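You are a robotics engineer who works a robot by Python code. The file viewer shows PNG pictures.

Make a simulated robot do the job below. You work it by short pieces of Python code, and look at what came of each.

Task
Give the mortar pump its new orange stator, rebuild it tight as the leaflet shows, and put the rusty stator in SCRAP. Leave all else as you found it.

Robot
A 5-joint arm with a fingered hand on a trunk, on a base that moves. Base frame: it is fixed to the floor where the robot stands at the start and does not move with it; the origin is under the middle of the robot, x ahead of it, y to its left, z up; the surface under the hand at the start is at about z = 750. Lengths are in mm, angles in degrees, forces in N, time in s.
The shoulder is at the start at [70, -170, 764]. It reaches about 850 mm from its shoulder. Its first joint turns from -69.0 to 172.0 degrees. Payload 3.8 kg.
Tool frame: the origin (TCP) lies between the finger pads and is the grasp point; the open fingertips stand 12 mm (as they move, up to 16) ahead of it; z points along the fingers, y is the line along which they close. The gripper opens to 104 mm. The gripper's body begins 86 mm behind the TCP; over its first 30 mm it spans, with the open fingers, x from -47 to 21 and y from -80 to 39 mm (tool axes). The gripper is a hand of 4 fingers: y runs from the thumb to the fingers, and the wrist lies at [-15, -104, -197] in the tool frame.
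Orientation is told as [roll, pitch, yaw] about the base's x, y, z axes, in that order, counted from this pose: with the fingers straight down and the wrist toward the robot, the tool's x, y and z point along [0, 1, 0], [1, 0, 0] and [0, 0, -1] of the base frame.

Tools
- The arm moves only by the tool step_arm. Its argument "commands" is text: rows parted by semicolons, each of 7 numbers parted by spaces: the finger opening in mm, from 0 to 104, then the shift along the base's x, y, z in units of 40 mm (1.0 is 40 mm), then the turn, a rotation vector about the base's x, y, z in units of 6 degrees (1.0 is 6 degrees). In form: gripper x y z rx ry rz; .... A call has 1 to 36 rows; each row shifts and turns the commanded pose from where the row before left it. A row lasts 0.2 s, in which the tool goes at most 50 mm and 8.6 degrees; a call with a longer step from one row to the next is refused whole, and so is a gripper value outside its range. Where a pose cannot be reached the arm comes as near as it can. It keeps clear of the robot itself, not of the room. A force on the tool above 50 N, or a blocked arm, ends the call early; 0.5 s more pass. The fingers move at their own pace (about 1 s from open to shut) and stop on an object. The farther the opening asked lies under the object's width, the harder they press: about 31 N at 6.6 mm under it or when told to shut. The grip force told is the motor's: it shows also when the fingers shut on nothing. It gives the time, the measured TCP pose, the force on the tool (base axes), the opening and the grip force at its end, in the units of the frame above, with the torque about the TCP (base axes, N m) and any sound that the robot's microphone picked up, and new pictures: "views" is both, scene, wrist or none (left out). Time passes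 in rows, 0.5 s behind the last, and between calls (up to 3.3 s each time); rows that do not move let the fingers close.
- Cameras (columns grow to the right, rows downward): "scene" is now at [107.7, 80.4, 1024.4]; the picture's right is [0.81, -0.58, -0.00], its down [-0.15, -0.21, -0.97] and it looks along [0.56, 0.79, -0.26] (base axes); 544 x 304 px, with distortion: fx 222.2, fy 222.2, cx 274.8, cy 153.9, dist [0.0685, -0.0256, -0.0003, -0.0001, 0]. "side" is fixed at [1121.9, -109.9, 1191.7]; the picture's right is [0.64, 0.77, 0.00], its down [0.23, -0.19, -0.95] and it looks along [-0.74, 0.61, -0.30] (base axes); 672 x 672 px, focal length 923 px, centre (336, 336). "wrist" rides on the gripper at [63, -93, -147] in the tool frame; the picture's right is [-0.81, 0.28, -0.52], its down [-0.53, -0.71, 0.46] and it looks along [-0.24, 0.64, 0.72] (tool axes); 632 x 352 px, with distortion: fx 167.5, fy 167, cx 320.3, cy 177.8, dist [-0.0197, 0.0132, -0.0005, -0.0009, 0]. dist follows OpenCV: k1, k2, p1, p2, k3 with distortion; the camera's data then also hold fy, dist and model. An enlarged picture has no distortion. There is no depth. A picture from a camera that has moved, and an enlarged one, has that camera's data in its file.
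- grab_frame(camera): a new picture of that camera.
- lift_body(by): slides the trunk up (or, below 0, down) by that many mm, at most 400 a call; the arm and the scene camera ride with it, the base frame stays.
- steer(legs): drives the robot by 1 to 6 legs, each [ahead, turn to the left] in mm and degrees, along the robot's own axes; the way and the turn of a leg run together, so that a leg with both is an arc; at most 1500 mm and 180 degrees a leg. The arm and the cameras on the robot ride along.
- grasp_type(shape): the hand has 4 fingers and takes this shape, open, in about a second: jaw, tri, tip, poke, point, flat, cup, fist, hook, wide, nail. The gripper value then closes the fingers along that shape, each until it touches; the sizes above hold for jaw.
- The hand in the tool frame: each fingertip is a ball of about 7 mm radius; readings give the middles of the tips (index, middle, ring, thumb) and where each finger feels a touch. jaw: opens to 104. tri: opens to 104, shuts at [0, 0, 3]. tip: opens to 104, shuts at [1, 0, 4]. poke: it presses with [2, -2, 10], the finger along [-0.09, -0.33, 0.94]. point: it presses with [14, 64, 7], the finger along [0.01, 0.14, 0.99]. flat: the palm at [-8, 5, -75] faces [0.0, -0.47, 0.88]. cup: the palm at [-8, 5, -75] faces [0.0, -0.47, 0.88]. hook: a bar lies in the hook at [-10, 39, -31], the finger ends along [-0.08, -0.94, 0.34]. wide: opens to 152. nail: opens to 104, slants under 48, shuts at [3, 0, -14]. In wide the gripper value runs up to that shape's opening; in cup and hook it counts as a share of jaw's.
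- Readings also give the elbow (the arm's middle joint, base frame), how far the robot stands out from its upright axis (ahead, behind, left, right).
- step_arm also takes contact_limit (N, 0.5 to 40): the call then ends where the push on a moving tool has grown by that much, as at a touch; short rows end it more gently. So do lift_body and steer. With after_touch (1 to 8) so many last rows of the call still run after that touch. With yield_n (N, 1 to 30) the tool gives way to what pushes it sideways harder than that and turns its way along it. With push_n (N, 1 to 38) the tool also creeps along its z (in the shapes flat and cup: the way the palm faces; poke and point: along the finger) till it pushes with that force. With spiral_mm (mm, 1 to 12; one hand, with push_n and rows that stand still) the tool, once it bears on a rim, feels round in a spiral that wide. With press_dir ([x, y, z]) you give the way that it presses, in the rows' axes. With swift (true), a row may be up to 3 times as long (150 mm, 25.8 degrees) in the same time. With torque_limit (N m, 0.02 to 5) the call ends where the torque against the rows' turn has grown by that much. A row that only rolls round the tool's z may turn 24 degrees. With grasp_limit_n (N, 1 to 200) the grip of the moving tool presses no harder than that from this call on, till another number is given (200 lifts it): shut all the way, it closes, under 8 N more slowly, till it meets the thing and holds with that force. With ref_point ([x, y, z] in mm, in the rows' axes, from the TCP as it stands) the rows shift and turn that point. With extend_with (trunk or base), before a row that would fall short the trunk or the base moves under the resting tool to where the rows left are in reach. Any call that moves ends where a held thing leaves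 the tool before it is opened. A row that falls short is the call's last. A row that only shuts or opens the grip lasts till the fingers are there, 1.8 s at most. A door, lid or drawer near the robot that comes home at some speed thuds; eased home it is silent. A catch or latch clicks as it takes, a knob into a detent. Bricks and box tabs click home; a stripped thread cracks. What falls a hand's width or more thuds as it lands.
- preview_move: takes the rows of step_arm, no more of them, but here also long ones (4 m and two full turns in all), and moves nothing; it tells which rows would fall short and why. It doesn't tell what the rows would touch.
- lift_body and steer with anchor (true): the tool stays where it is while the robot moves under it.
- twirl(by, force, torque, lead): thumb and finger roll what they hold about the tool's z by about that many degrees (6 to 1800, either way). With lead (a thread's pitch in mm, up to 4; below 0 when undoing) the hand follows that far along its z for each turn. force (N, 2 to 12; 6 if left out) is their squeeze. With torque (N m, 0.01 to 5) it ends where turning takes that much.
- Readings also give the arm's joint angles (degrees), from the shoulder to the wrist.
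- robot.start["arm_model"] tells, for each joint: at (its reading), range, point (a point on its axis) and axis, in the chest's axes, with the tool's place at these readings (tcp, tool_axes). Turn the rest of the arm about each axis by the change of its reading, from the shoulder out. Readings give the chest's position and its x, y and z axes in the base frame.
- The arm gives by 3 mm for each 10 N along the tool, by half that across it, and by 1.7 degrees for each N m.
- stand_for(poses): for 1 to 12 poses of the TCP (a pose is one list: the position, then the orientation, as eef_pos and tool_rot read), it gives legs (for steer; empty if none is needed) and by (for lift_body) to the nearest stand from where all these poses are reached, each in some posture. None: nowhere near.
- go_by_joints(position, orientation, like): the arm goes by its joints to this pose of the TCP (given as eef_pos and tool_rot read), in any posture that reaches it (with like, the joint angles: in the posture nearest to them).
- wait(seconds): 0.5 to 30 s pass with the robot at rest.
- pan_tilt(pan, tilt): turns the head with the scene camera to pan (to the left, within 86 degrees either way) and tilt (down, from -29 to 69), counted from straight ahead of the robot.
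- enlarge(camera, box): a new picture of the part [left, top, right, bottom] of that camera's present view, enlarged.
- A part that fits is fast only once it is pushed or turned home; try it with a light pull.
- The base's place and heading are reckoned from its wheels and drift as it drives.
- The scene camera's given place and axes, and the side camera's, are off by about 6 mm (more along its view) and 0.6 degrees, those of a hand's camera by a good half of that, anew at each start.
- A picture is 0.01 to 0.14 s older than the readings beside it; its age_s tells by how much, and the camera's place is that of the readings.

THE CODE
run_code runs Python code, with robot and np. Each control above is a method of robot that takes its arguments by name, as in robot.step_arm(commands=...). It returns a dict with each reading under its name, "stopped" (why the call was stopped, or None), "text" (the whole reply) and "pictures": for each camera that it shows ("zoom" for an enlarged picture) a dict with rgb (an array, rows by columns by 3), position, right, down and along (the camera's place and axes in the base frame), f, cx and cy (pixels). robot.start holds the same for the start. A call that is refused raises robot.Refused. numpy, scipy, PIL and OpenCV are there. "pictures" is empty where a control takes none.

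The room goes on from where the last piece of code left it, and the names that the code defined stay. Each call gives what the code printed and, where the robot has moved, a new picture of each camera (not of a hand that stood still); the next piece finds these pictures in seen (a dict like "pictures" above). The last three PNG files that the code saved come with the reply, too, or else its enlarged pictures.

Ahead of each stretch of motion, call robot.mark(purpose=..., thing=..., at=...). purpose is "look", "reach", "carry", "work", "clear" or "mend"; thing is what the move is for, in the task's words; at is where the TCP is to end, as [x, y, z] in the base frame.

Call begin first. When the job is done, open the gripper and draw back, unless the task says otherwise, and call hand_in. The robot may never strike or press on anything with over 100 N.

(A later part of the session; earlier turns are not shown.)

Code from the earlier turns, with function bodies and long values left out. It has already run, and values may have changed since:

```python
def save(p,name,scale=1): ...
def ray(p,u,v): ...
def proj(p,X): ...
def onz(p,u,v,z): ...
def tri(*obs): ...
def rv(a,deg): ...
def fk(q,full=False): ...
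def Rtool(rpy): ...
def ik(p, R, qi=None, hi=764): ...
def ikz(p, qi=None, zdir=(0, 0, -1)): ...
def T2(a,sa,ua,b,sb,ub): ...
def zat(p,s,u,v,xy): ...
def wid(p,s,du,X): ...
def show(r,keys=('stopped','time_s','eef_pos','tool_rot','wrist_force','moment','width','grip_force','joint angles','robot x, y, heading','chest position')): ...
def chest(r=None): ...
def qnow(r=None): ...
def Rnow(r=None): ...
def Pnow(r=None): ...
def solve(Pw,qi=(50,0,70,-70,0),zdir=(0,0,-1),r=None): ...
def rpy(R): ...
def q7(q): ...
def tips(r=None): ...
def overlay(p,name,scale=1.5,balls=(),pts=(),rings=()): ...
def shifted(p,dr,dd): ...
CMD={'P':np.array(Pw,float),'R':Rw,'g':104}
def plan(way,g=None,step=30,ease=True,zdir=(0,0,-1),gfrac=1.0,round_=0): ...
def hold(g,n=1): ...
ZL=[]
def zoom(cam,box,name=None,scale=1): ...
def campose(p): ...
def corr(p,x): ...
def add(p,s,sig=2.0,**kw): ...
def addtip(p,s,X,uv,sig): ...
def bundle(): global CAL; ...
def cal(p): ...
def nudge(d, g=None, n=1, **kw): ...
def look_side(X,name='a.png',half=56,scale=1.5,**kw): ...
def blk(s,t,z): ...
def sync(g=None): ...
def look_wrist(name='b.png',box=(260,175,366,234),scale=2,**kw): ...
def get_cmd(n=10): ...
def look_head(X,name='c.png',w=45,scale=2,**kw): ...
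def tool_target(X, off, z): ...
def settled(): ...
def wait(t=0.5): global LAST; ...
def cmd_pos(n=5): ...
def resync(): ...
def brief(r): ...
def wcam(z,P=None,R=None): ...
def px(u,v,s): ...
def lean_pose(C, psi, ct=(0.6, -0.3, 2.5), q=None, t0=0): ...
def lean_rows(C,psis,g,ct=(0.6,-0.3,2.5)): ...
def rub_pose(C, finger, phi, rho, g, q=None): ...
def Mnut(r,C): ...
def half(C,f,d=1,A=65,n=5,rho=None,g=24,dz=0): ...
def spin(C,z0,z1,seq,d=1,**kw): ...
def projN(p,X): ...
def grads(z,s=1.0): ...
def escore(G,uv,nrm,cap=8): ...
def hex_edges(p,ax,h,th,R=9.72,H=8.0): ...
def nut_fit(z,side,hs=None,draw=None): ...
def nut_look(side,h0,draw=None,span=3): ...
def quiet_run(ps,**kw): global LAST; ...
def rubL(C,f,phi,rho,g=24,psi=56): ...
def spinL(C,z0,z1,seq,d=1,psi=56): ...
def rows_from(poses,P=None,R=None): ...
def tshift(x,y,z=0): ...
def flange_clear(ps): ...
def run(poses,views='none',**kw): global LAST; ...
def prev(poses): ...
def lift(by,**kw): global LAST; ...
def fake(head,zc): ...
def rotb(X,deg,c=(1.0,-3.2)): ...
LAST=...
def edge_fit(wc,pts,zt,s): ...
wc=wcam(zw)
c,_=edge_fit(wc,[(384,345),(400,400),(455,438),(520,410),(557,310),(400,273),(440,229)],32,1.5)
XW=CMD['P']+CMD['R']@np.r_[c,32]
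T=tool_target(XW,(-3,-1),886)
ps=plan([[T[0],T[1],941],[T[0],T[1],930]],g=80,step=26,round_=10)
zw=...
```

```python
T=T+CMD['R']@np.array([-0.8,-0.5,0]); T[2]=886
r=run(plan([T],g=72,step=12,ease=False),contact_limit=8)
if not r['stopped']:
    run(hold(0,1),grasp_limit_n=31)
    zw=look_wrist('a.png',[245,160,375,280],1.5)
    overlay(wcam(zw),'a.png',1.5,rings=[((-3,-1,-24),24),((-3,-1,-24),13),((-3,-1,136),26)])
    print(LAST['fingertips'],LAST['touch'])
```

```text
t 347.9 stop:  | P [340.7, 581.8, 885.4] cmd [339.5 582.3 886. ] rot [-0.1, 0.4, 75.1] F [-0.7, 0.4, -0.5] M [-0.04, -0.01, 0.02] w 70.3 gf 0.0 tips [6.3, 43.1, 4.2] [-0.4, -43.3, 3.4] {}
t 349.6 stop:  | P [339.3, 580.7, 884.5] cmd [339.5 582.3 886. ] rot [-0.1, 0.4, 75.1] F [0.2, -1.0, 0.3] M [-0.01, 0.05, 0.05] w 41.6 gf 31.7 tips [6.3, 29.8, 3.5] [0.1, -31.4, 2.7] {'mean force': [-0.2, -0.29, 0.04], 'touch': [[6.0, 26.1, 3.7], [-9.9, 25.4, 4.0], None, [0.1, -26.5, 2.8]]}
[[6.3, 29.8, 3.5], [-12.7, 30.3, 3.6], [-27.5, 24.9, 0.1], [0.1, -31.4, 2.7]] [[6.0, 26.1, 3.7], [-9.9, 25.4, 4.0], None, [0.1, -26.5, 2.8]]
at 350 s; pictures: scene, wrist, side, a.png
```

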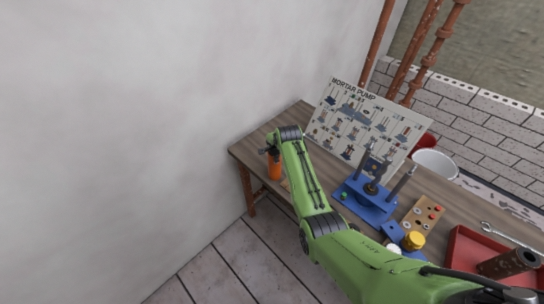

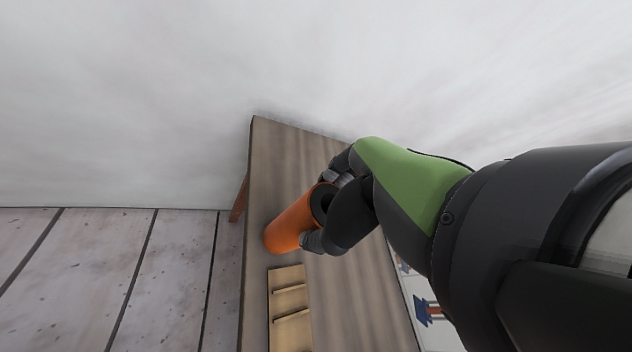

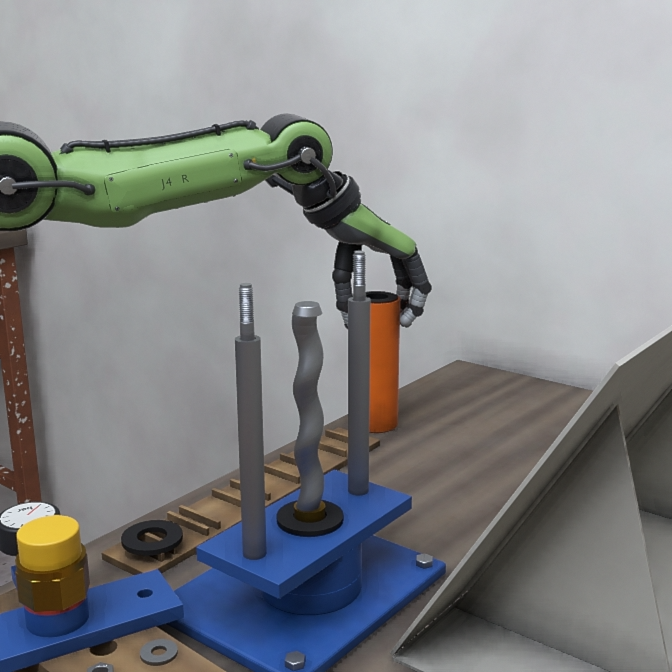

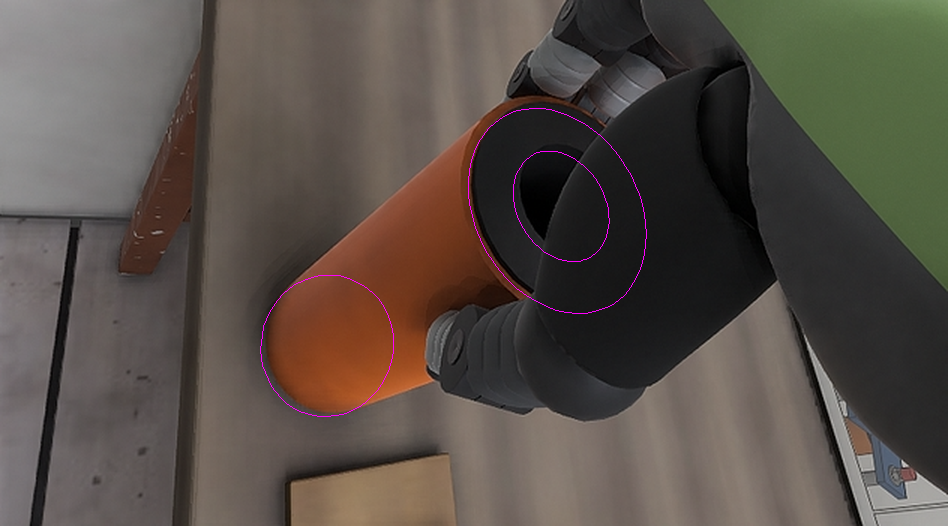

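```python
T=rotb([584,299,1190],27.5,c=(0.8,0.2)); print(T)
ps=plan([[CMD['P'][0],CMD['P'][1],935],T],step=36,round_=30)
robot.mark(purpose='carry',thing='new orange stator',at=[585,301,962])
if prev(ps):
    r=run(ps)
    zw=look_wrist('a.png',[245,160,375,280],1.5)
    overlay(wcam(zw),'a.png',1.5,rings=[((-3,-1,-24),24),((-3,-1,-24),13),((-3,-1,136),26)])
```

```text
[ 380.1  534.5 1190. ]
every row is in reach
t 353.1 stop:  | P [379.9, 533.9, 1189.2] cmd [ 380.1  534.5 1190. ] rot [-0.1, 0.2, 66.5] F [0.0, 0.7, -8.4] M [0.0, 0.03, 0.03] w 39.6 gf 31.6 tips [5.3, 29.6, 3.5] [0.6, -29.5, 3.7] {'touch': [[5.1, 25.1, 3.4], [-10.5, 26.0, 4.3], None, [-0.4, -25.9, 2.9]]}
at 353 s; pictures: scene, wrist, side, a.png
```

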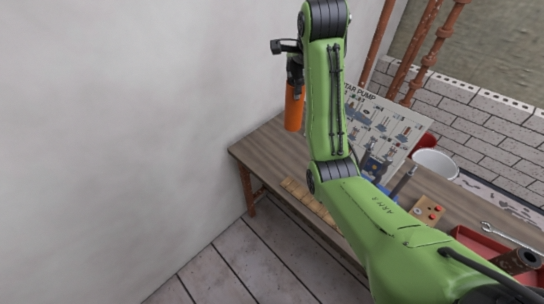

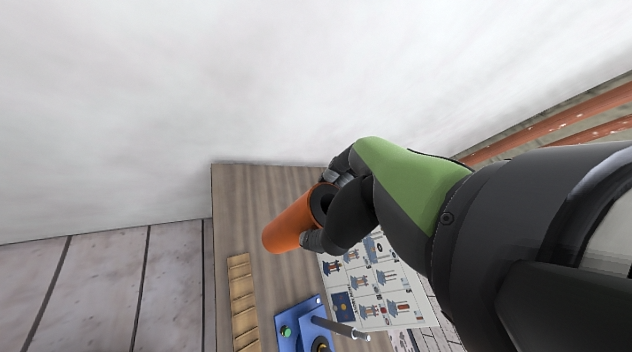

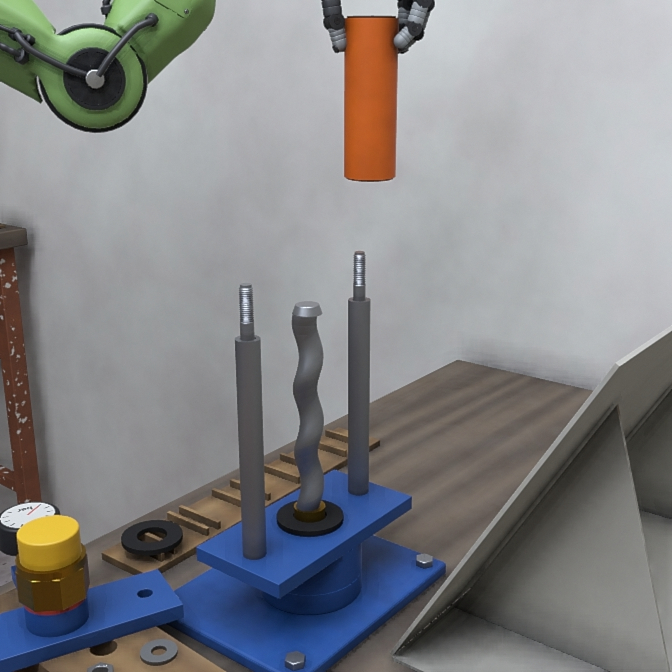

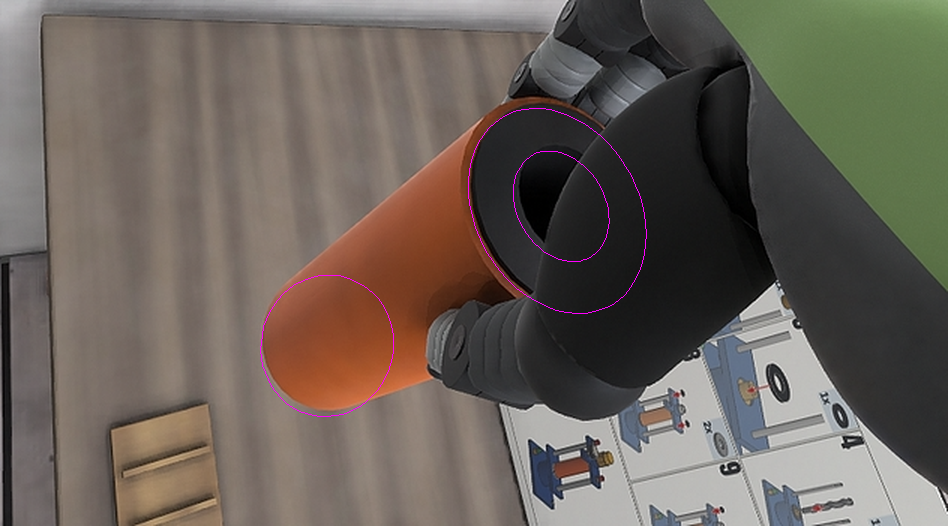

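```python
r=robot.steer(legs=[[0,-27.2]]); LAST=r; resync(); brief(r); print(r['robot x, y, heading'],r['chest position'])
HEAD=r['pictures']['scene']; HEAD['cam']='scene'
zs=look_side([586,298,1040],'a.png',half=70,scale=1.4,rings=[(CMD['P']+CMD['R']@np.array([-3,0,136]),26),((586,298,1002.4),8.5)])
zw=look_wrist('b.png',[225,190,335,300],1.5)
zh=look_head([586,298,1020],'c.png',w=45,scale=1.5,rings=[(CMD['P']+CMD['R']@np.array([-3,0,136]),26),((586,298,1002.4),8.5)],pts=[(600.2,235.3,1031),(571.5,362,1031)])
```

```text
t 355.5 stop:  | P [582.3, 301.2, 1189.6] cmd [ 582.8  300.5 1189.8] rot [-0.1, 0.0, 39.2] F [-0.6, 0.8, -8.9] M [0.0, -0.01, 0.01] w 39.1 gf 30.7 tips [6.8, 30.3, 5.2] [0.6, -29.5, 3.7] {'touch': [[5.8, 26.1, 4.6], [-9.1, 27.1, 4.1], None, [-0.2, -26.0, 3.6]]}
[2.4, 1.0, 42.7] [1.9, -0.3, 1341.2]
at 356 s; pictures: scene, wrist, side, a.png, b.png, c.png
```

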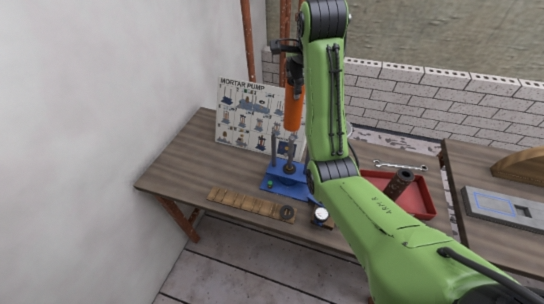

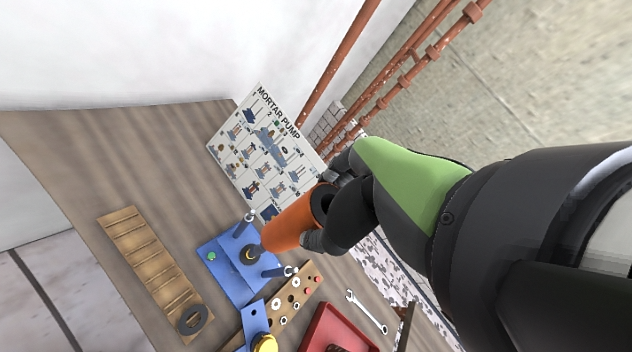

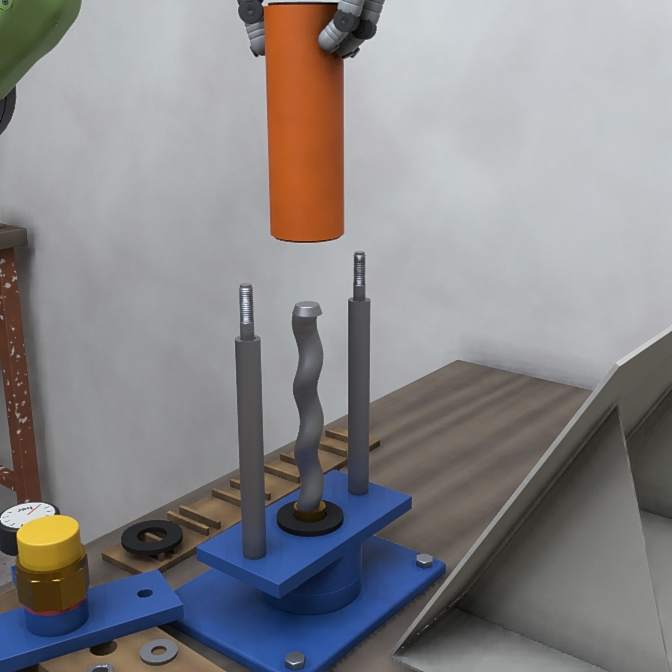

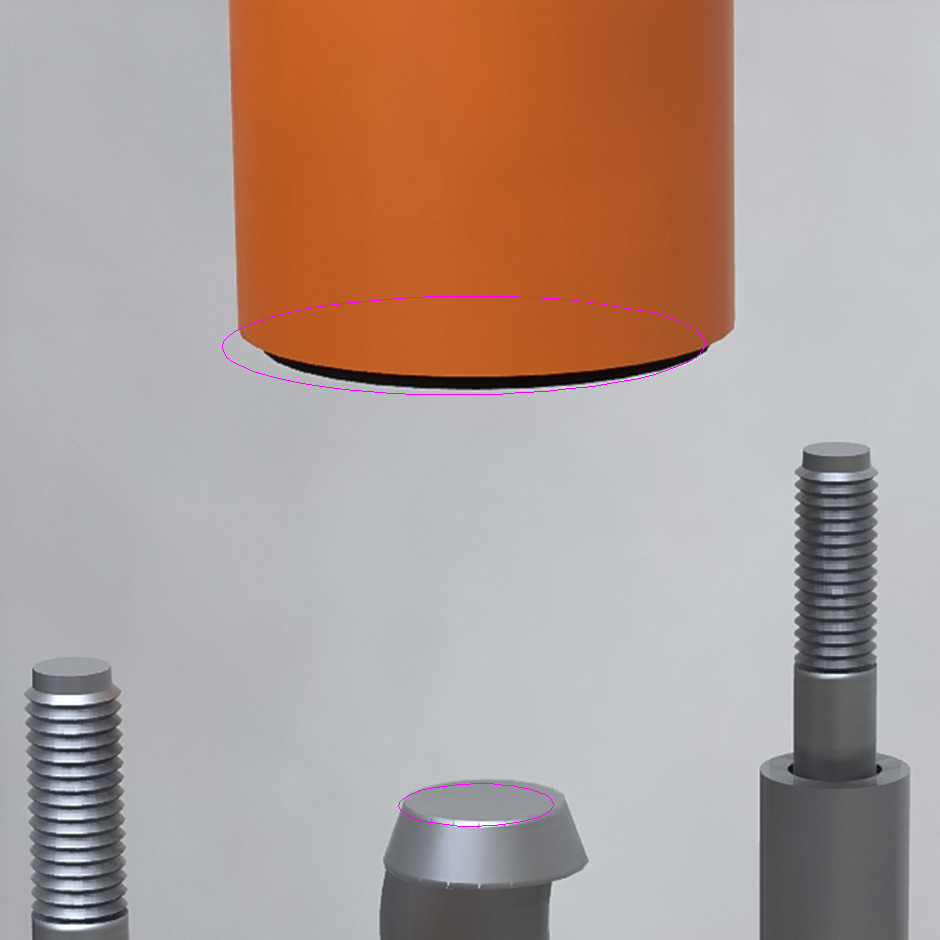

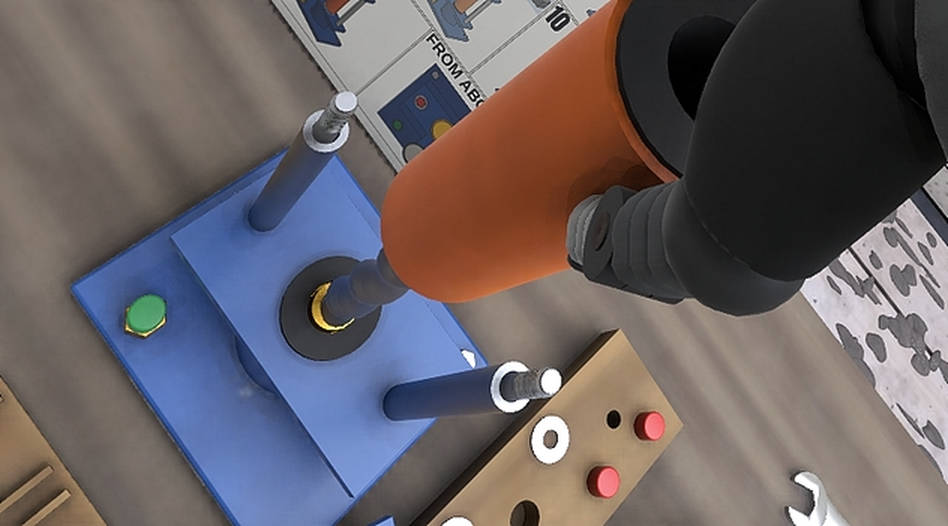

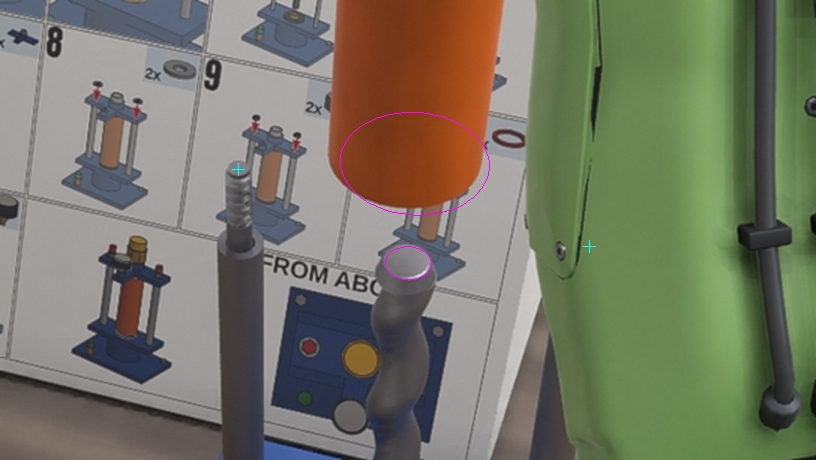

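```python
cs,ch=cal(zs),cal(zh)
foot,e=tri((cs,*px(486,329,1.4)),(ch,*px(406,157,1.5))); print('foot',foot,e)
rot,e=tri((cs,*px(484,802,1.4)),(ch,*px(408,262,1.5))); print('rotor top',rot,e)
print('foot in tool',CMD['R'].T@(foot-CMD['P']))
zs2=zoom('side',[200,0,420,220],'a.png',1.4)
zs3=zoom('side',[250,460,370,580],'b.png',1.2)
zh2=zoom('scene',[250,70,340,135],'c.png',1.5)
wc=wcam(zw,CMD['P'],CMD['R'])
print('rods from wrist',onz(wc,*px(345,102,1.5),1031),onz(wc,*px(550,381,1.5),1031),'gasket',onz(wc,*px(331,308,1.5),824))
```

```text
foot [ 584.5  301.4 1055. ] [0.1, 0.1]
rotor top [ 586.4  298.6 1002.6] [0.1, 0.1]
foot in tool [ -0.2   1.9 134.8]
rods from wrist [ 572.   360.4 1031. ] [ 601.   234.3 1031. ] gasket [586.8 297.1 824. ]
at 356 s; pictures: a.png, b.png, c.png
```

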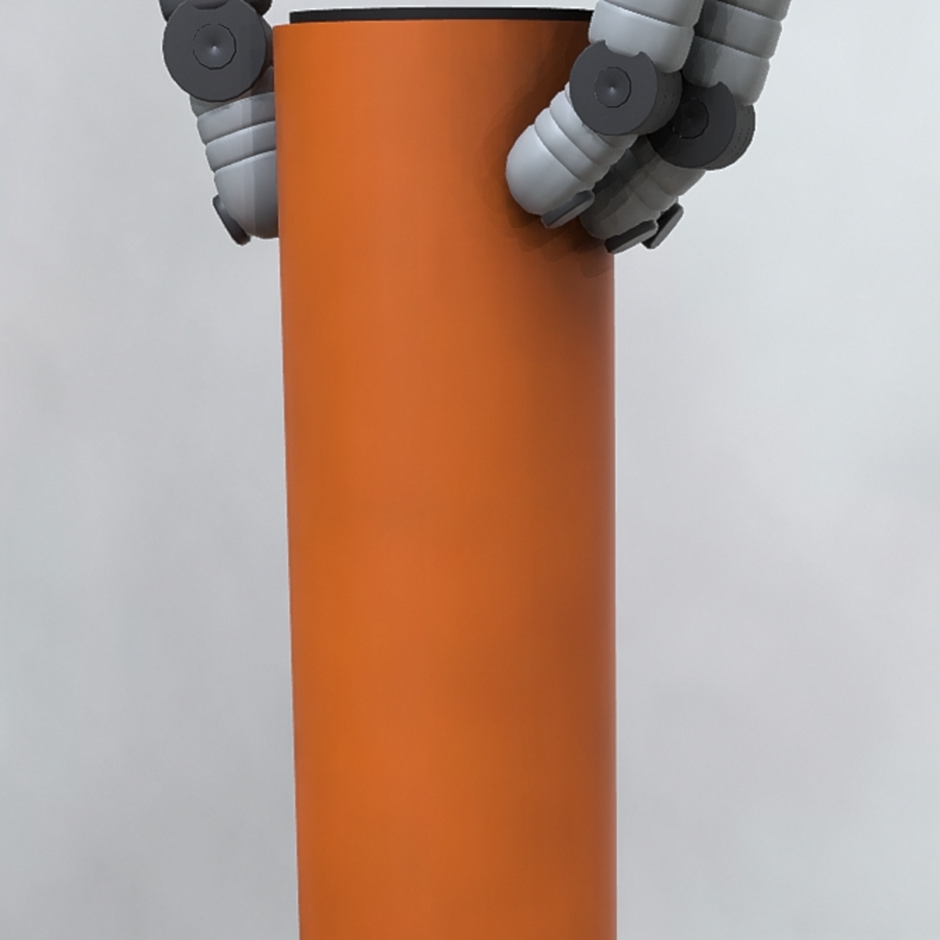

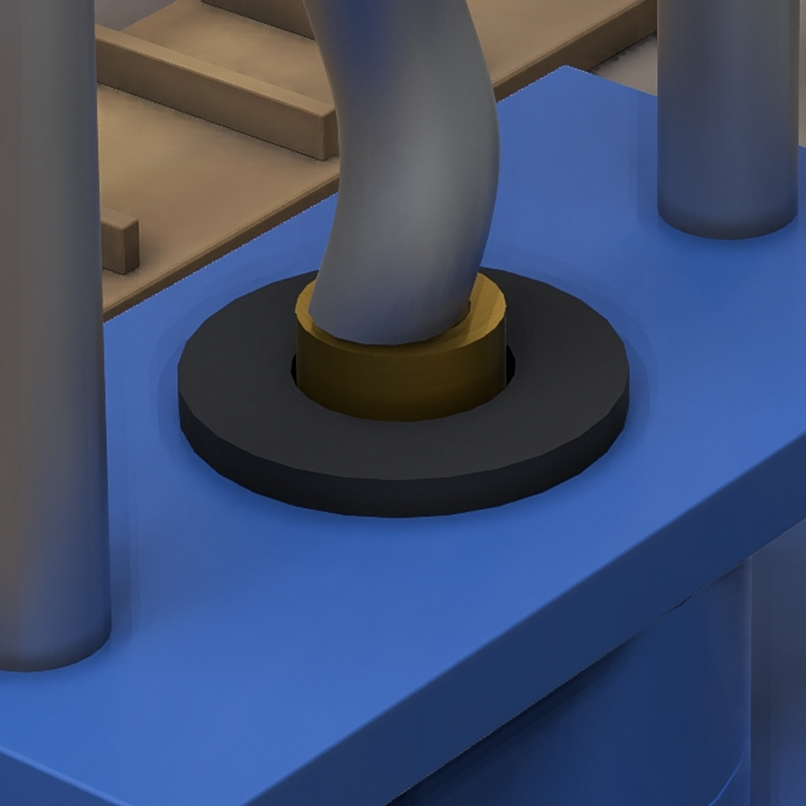

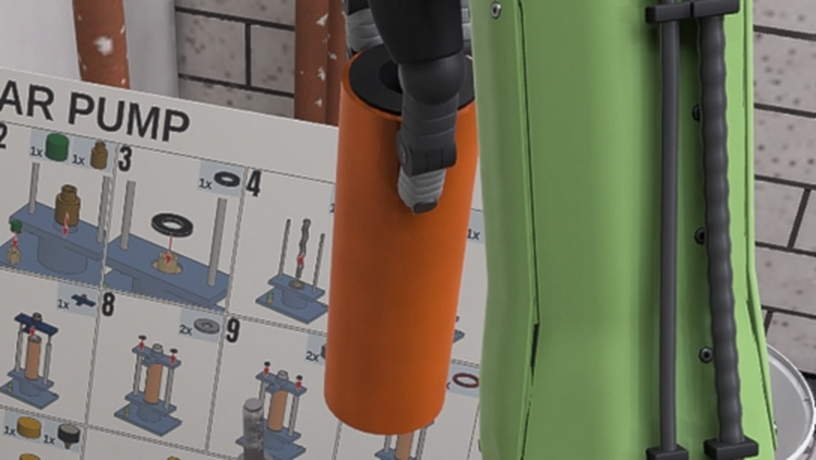

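```python
top,e=tri((cal(zs2),*px(442,24,1.4)),(cal(zh2),*px(411,82,1.5))); print('top',top,e,'tool',CMD['R'].T@(top-CMD['P']))
d=rot-foot; print(d)
lift(-42)
run(nudge([d[0],d[1],-4],n=2))
HEAD=robot.grab_frame(camera='scene')['pictures']['scene']; HEAD['cam']='scene'
zs=look_side([586,298,1005],'a.png',half=56,scale=1.2)
zh=look_head([586,298,1005],'c.png',w=45,scale=1.5)
```

```text
top [ 584.7  300.1 1211.4] [0.3, 0.3] tool [ -1.6   1.2 -21.6]
[  2.   -2.8 -52.4]
t 356.7 stop:  | P [583.1, 300.2, 1149.6] cmd [ 582.8  300.5 1147.8] rot [-0.1, 0.0, 39.2] F [0.3, 0.1, -8.9] M [0.05, -0.03, -0.02] w 39.0 gf 30.9 tips [6.8, 30.3, 5.2] [0.6, -29.5, 3.7] {'touch': [[5.8, 26.4, 4.1], [-8.7, 26.8, 4.2], None, [-0.5, -26.0, 2.7]]}
chest [1.0, 0.4, 1299.1]
t 357.5 stop:  | P [585.5, 297.7, 1143.1] cmd [ 584.8  297.7 1143.8] rot [-0.1, 0.1, 38.5] F [-0.2, -0.6, -8.7] M [0.0, 0.0, 0.0] w 39.0 gf 31.2 tips [6.8, 30.3, 5.2] [0.6, -29.5, 3.7] {'touch': [[6.0, 25.5, 4.1], [-8.2, 26.5, 3.3], None, [0.0, -26.4, 2.7]]}
at 358 s; pictures: scene, wrist, side, a.png, c.png
```

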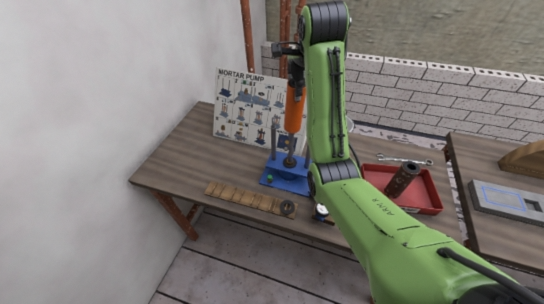

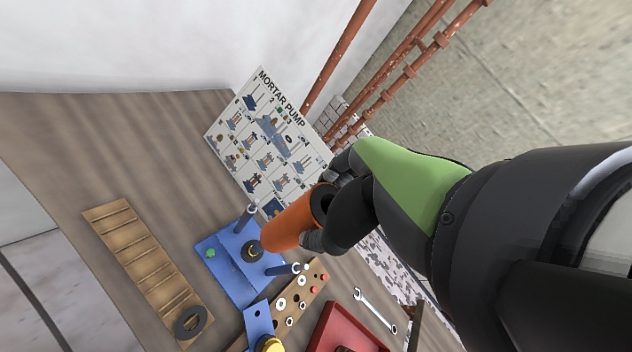

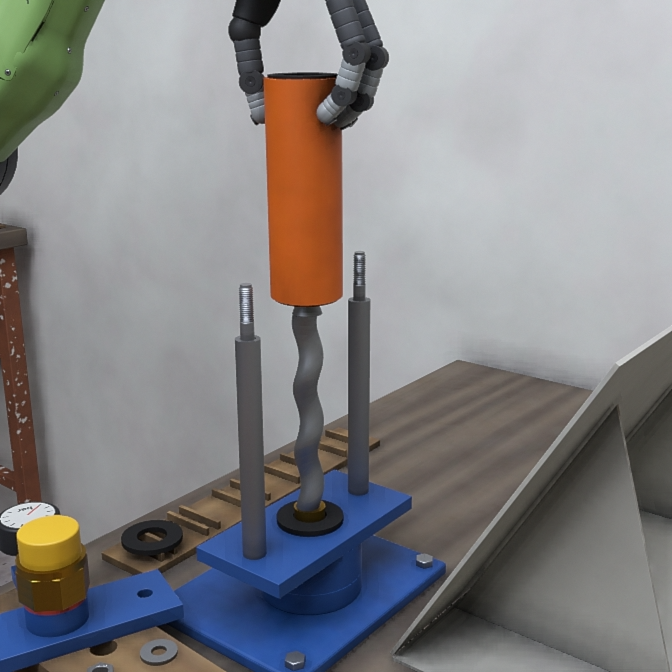

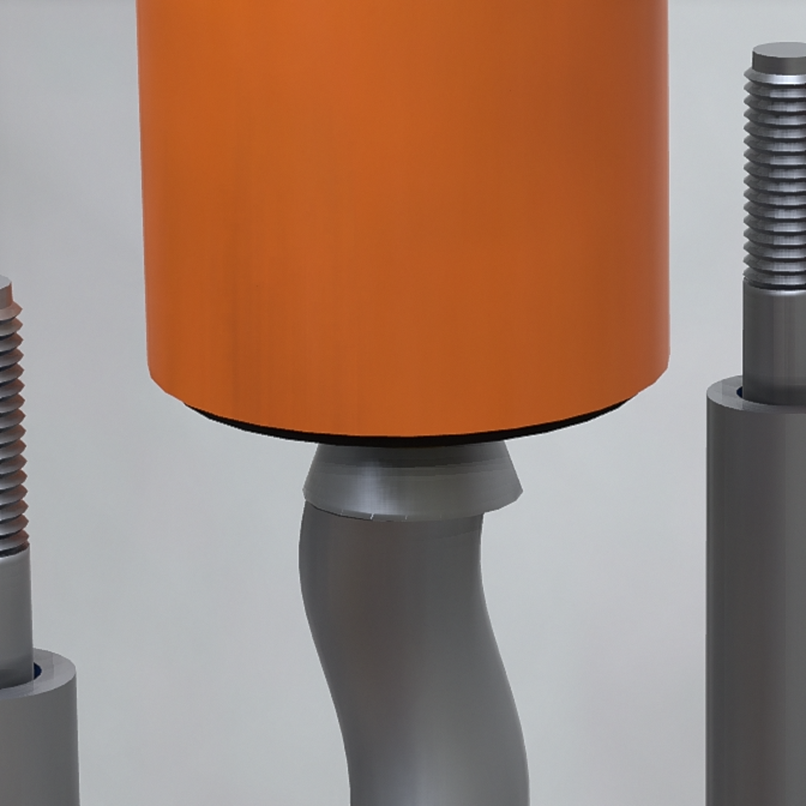

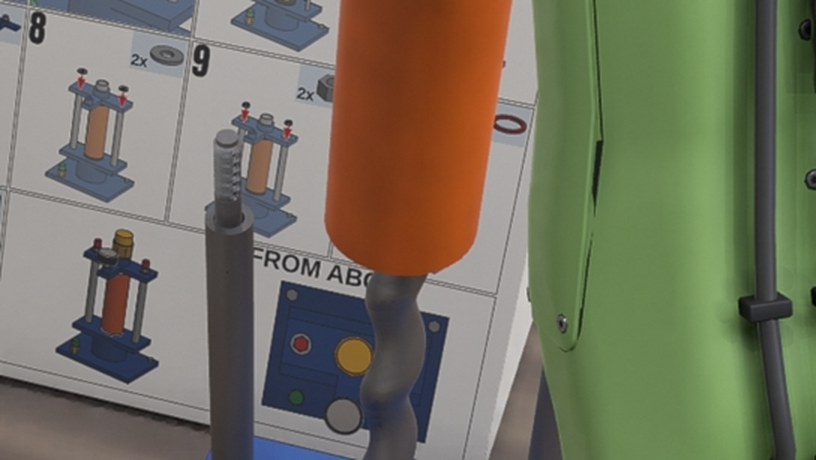

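```python
robot.mark(purpose='work',thing='new orange stator',at=[585,298.3,960])
P0=CMD['P'].copy()
ps=plan([[P0[0]+0.2,P0[1]+0.3,1125],[P0[0]+0.1,P0[1]+0.6,985],[P0[0]+0.1,P0[1]+0.6,954]],step=8,ease=False)
r=run(ps,contact_limit=10)
zs=look_side([586,298,835],'a.png',half=56,scale=1.2)
zs=look_side([586,298,985],'b.png',half=56,scale=1.2)
```

```text
Traceback (most recent call last):
  File "code109", line 3, in <module>
    ps=plan([[P0[0]+0.2,P0[1]+0.3,1125],[P0[0]+0.1,P0[1]+0.6,985],[P0[0]+0.1,P0[1]+0.6,954]],step=8,ease=False)
  File "code17", line 32, in plan
    if e>0.5: raise Exception(f'unreachable {Pn} {q} {e}')
              ^^^^^^^^^^^^^^^^^^^^^^^^^^^^^^^^^^^^^^^^^^^^
Exception: unreachable [ 584.8  297.8 1135.9] [-5.3 19.6 10.3 -2.7 31.4] 169.75710360809688
at 358 s; pictures: none, as the robot has not moved
```

```python
print(qnow(),LAST['joint angles'],LAST['chest position'],LAST['chest axes'])
print(solve([584.8,297.8,1135.9],qnow())); print(solve([584.8,297.8,1135.9],(50,3,95,-110,3)))
```

```text
[  51.7    2.9   97.5 -112.4    2.6] [51.7, 2.9, 0.0, 97.5, 0.0, -112.4, 2.6] [1.1, 0.5, 1301.2] [[0.7325, 0.6808, -0.0012], [-0.6808, 0.7325, 0.0006], [0.0013, 0.0004, 1.0]]
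(array([-5.3, 19.6, 10.3, -2.7, 31.4]), array([[-0.2,  0.9, -0.4],
       [ 0.9,  0.1, -0.3],
       [-0.3, -0.4, -0.9]]), np.float64(169.75441427218624))
(array([-5.3, 19.6, 10.3, -2.7, 31.4]), array([[-0.2,  0.9, -0.4],
       [ 0.9,  0.1, -0.3],
       [-0.3, -0.4, -0.9]]), np.float64(169.75441432940164))
at 358 s; pictures: none, as the robot has not moved
```

```python
import types,dis
def gnames(f):
    s=set()
    def rec(co):
        for i in dis.get_instructions(co):
            if i.opname=='LOAD_GLOBAL': s.add(i.argval)
        for k in co.co_consts:
            if isinstance(k,types.CodeType): rec(k)
    rec(f.__code__); return s
G={}
for n_,f_ in list(globals().items()):
    if isinstance(f_,types.FunctionType) and f_.__globals__ is globals():
        for g_ in gnames(f_):
            if g_ in globals() and not isinstance(globals()[g_],(types.FunctionType,types.ModuleType,type)): G.setdefault(g_,[]).append(n_)
print(G)
```

```text
{'LAST': ['zoom', 'chest', 'qnow', 'Rnow', 'Pnow', 'tips', 'get_cmd', 'wait', 'fake'], 'ZL': ['zoom'], 'robot': ['zoom', 'run', 'prev', 'get_cmd', 'settled', 'wait', 'cmd_pos', 'quiet_run', 'lift'], 'JA': ['fk'], 'JP': ['fk'], 'P0': ['fk'], 'q0': ['fk', 'ik'], 'R0': ['fk', 'Rtool', 'rpy', 'lean_pose'], 'JR': ['ik', 'ikz', 'lean_pose'], 'JI': ['qnow'], 'CMD': ['rows_from', 'plan', 'run', 'brief', 'hold', 'nudge', 'sync', 'get_cmd', 'cmd_pos', 'resync', 'Mnut', 'quiet_run', 'tshift'], 'KNOWN': ['brief'], 'O': ['add', 'bundle'], 'TO': ['addtip', 'bundle'], 'FEAT': ['bundle'], 'CAL': ['bundle', 'cal', 'look_side', 'look_head'], 'CI': ['bundle'], 'D0': ['look_side'], 'seen': ['look_head'], 'HEAD': ['look_head'], 'MR': ['settled'], 'MP': ['settled'], 'WM': ['wcam'], 'cR': ['nut_fit'], 'cL': ['nut_fit'], 'NR': ['nut_look'], 'NL': ['nut_look'],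 'PC0': ['flange_clear'], 'uh': ['flange_clear'], 'FLT': ['flange_clear'], 'nh': ['flange_clear']}
at 358 s; pictures: none, as the robot has not moved
```

```python
P0=np.array(robot.start['arm_model']['tcp'],float)
E=[]
for z_ in ZL[::4]:
    r_=z_['read']
    if 'joint angles' in r_ and abs(r_['wrist_force'][2])<2:
        c_,A_=chest(r_); P_,R_=fk(qnow(r_)); E.append(R_.T@(A_.T@(Pnow(r_)-c_)-P_))
E=np.array(E); print(len(E),E.mean(0),E.std(0))
q_,R_,e_=solve(CMD['P'],qnow()); print(q_,e_,qnow())
```

```text
30 [0.1 0.  0.6] [0.9 0.8 1.3]
[  51.5    2.9   97.7 -112.2    2.9] 0.00026999987862482403 [  51.7    2.9   97.5 -112.4    2.6]
at 358 s; pictures: none, as the robot has not moved
```

```python
Pa=CMD['P'].copy()
ps=plan([[Pa[0]+0.2,Pa[1]+0.3,1125],[Pa[0]+0.1,Pa[1]+0.6,985],[Pa[0]+0.1,Pa[1]+0.6,954]],step=8,ease=False)
if prev(ps):
    r=run(ps,contact_limit=10)
    zs=look_side([586,298,835],'a.png',half=56,scale=1.2)
    zs=look_side([586,298,985],'b.png',half=56,scale=1.2)
```

```text
every row is in reach
t 365.6 stop: stopped in row 24: the force on the tool changed by as much as was asked; the commanded po | P [582.8, 297.3, 971.0] cmd [585.  298.  970.7] rot [0.1, -0.1, 38.2] F [0.2, 0.4, -4.8] M [0.02, 0.01, 0.02] w 39.3 gf 30.9 tips [6.8, 30.3, 5.2] [0.8, -30.6, 2.8] {'touch': [[5.8, 25.8, 4.3], [-8.6, 25.8, 4.4], None, [1.4, -26.1, 2.4]]}
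at 366 s; pictures: scene, wrist, side, a.png, b.png
```

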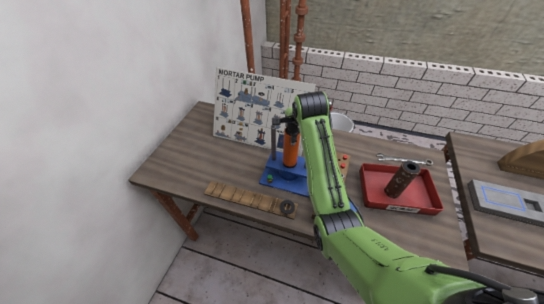

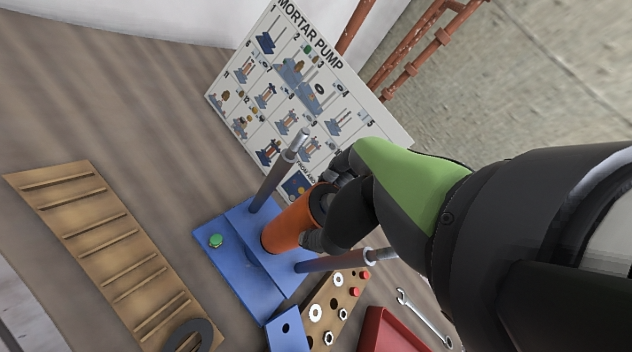

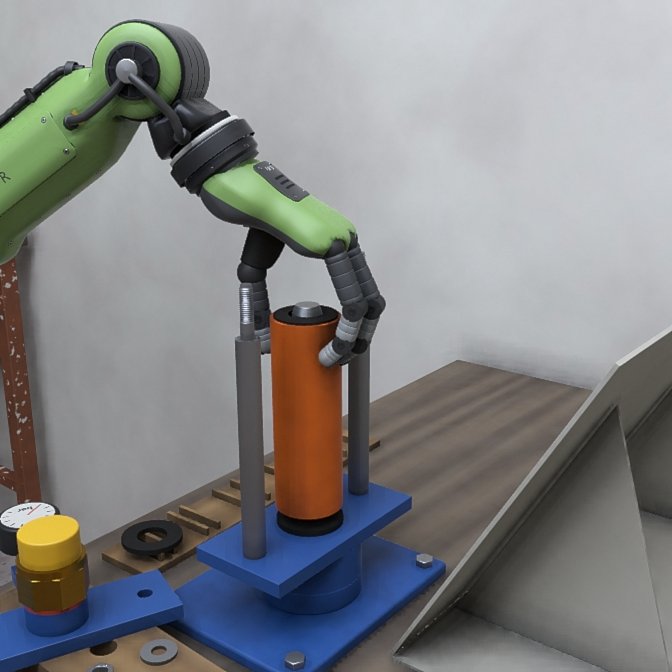

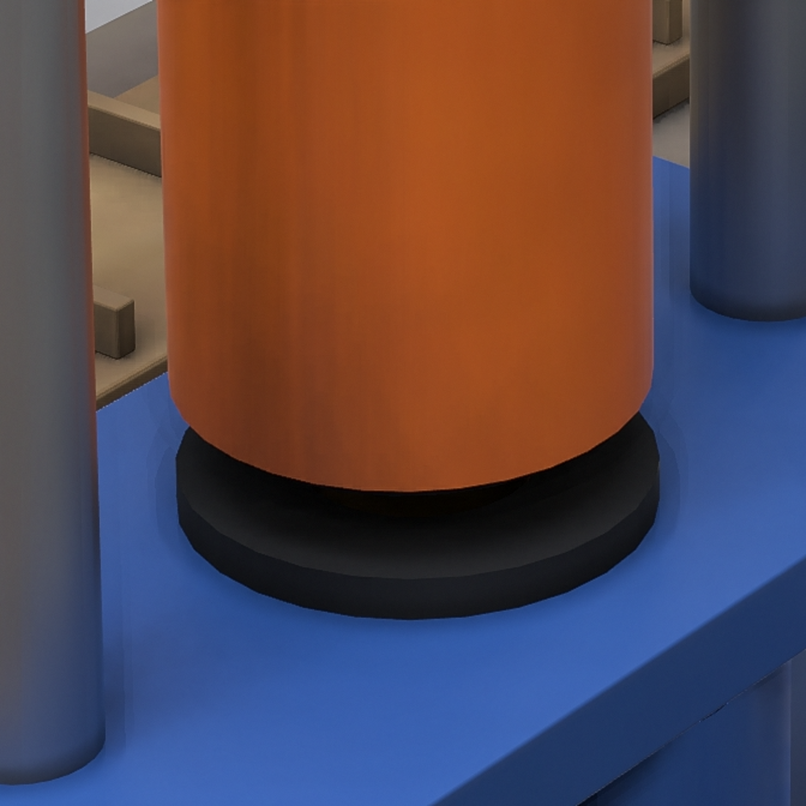

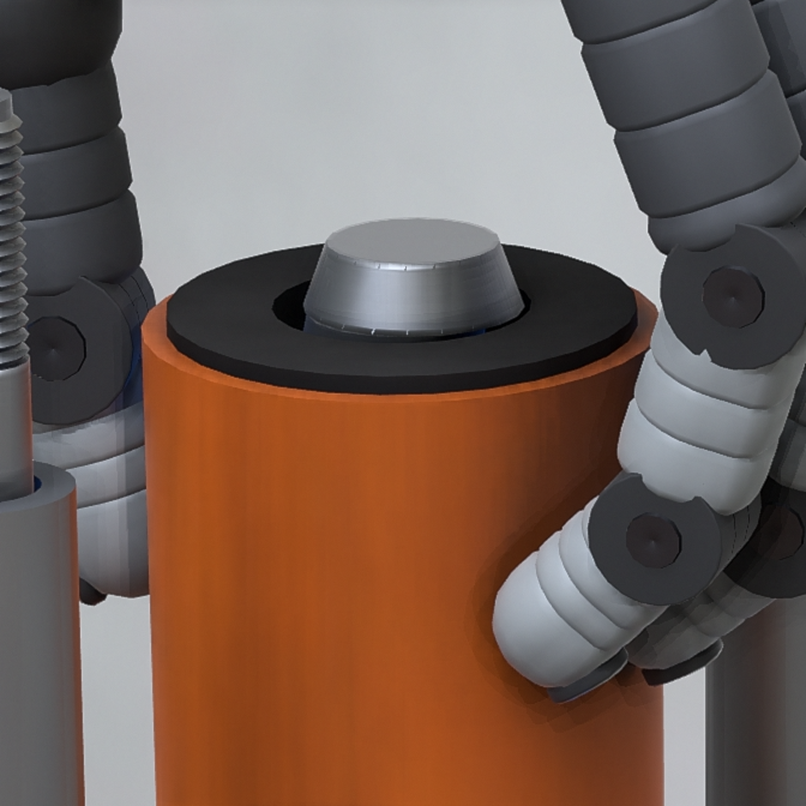

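```python
HEAD=robot.grab_frame(camera='scene')['pictures']['scene']; HEAD['cam']='scene'
zh=look_head([586,298,835],'c.png',w=30,scale=2)
zh2=look_head([586,298,985],'b.png',w=30,scale=2)
zw=look_wrist('a.png',[245,160,375,280],1.5)
```

```text
at 366 s; pictures: c.png, b.png, a.png
```

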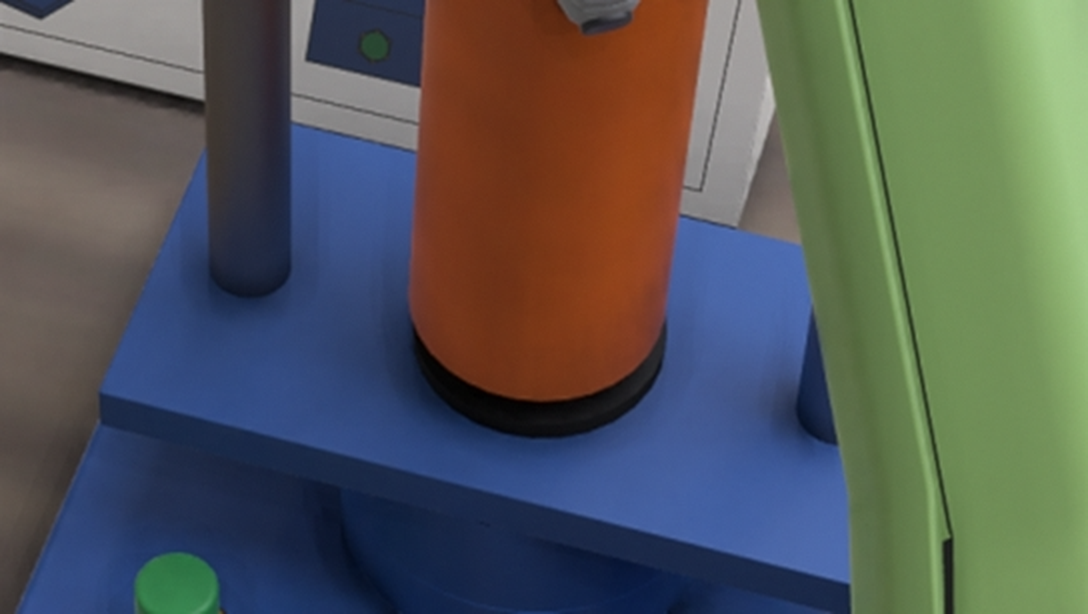

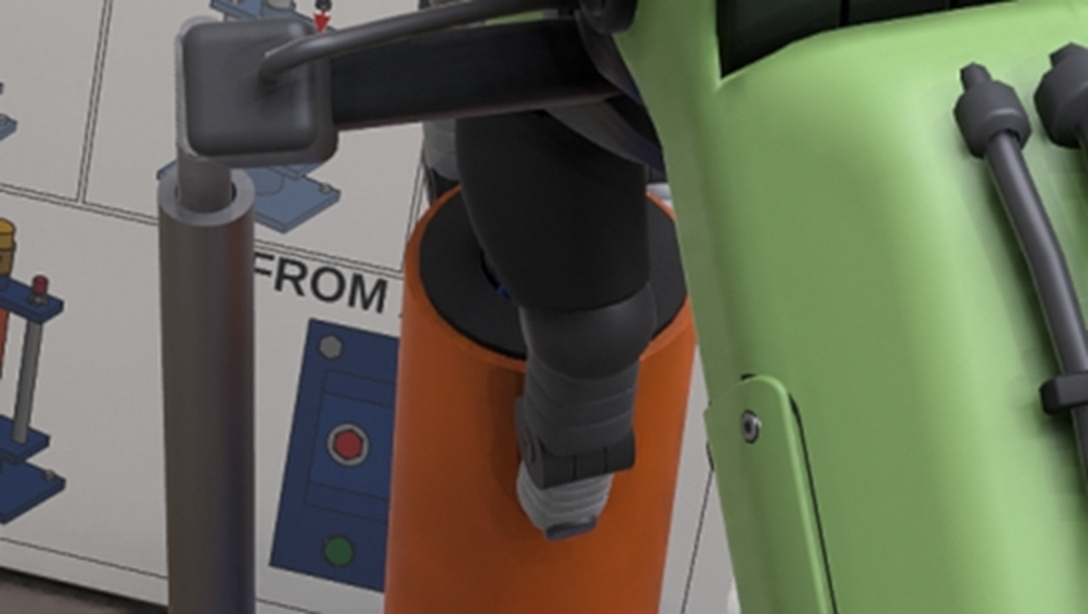

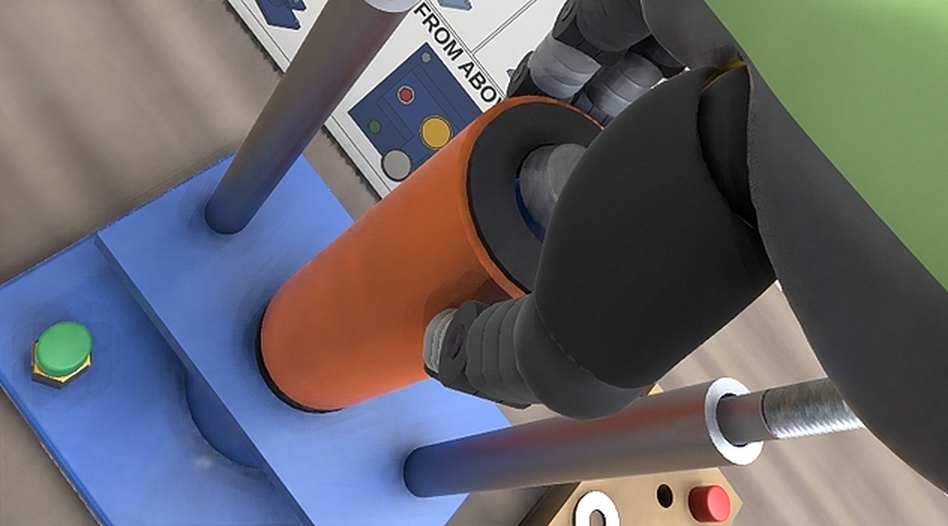

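```python
dd=1.15*np.array([0.64,0.77,0])+0.3*np.array([0.5,-0.85,0])
Pa=CMD['P']+dd
ps=plan([Pa+[0,0,1.0]],step=5,ease=False)
CM=dict(CMD)
ps2=[]
for zz in (969,966,963,960,957,954):
    Pn=np.array([Pa[0],Pa[1],zz]); ps2.append((Pn,solve(Pn,qnow())[1],CMD['g']))
r=run(ps+ps2,contact_limit=12)
zs=look_side([586,298,835],'a.png',half=56,scale=1.2)
zs=look_side([586,298,985],'b.png',half=56,scale=1.2)
```

```text
t 367.4 stop: stopped in row 6: the force on the tool changed by as much as was asked; the commanded pos | P [583.3, 297.6, 970.8] cmd [585.8 298.6 969.5] rot [-0.2, 0.1, 38.8] F [-0.9, 0.2, -3.8] M [0.02, 0.02, 0.0] w 39.3 gf 30.9 tips [6.8, 30.3, 5.2] [0.8, -30.6, 2.8] {'touch': [[6.1, 26.1, 4.0], [-8.6, 26.6, 3.4], None, [0.8, -25.1, 3.1]]}
at 367 s; pictures: scene, wrist, side, a.png, b.png
```

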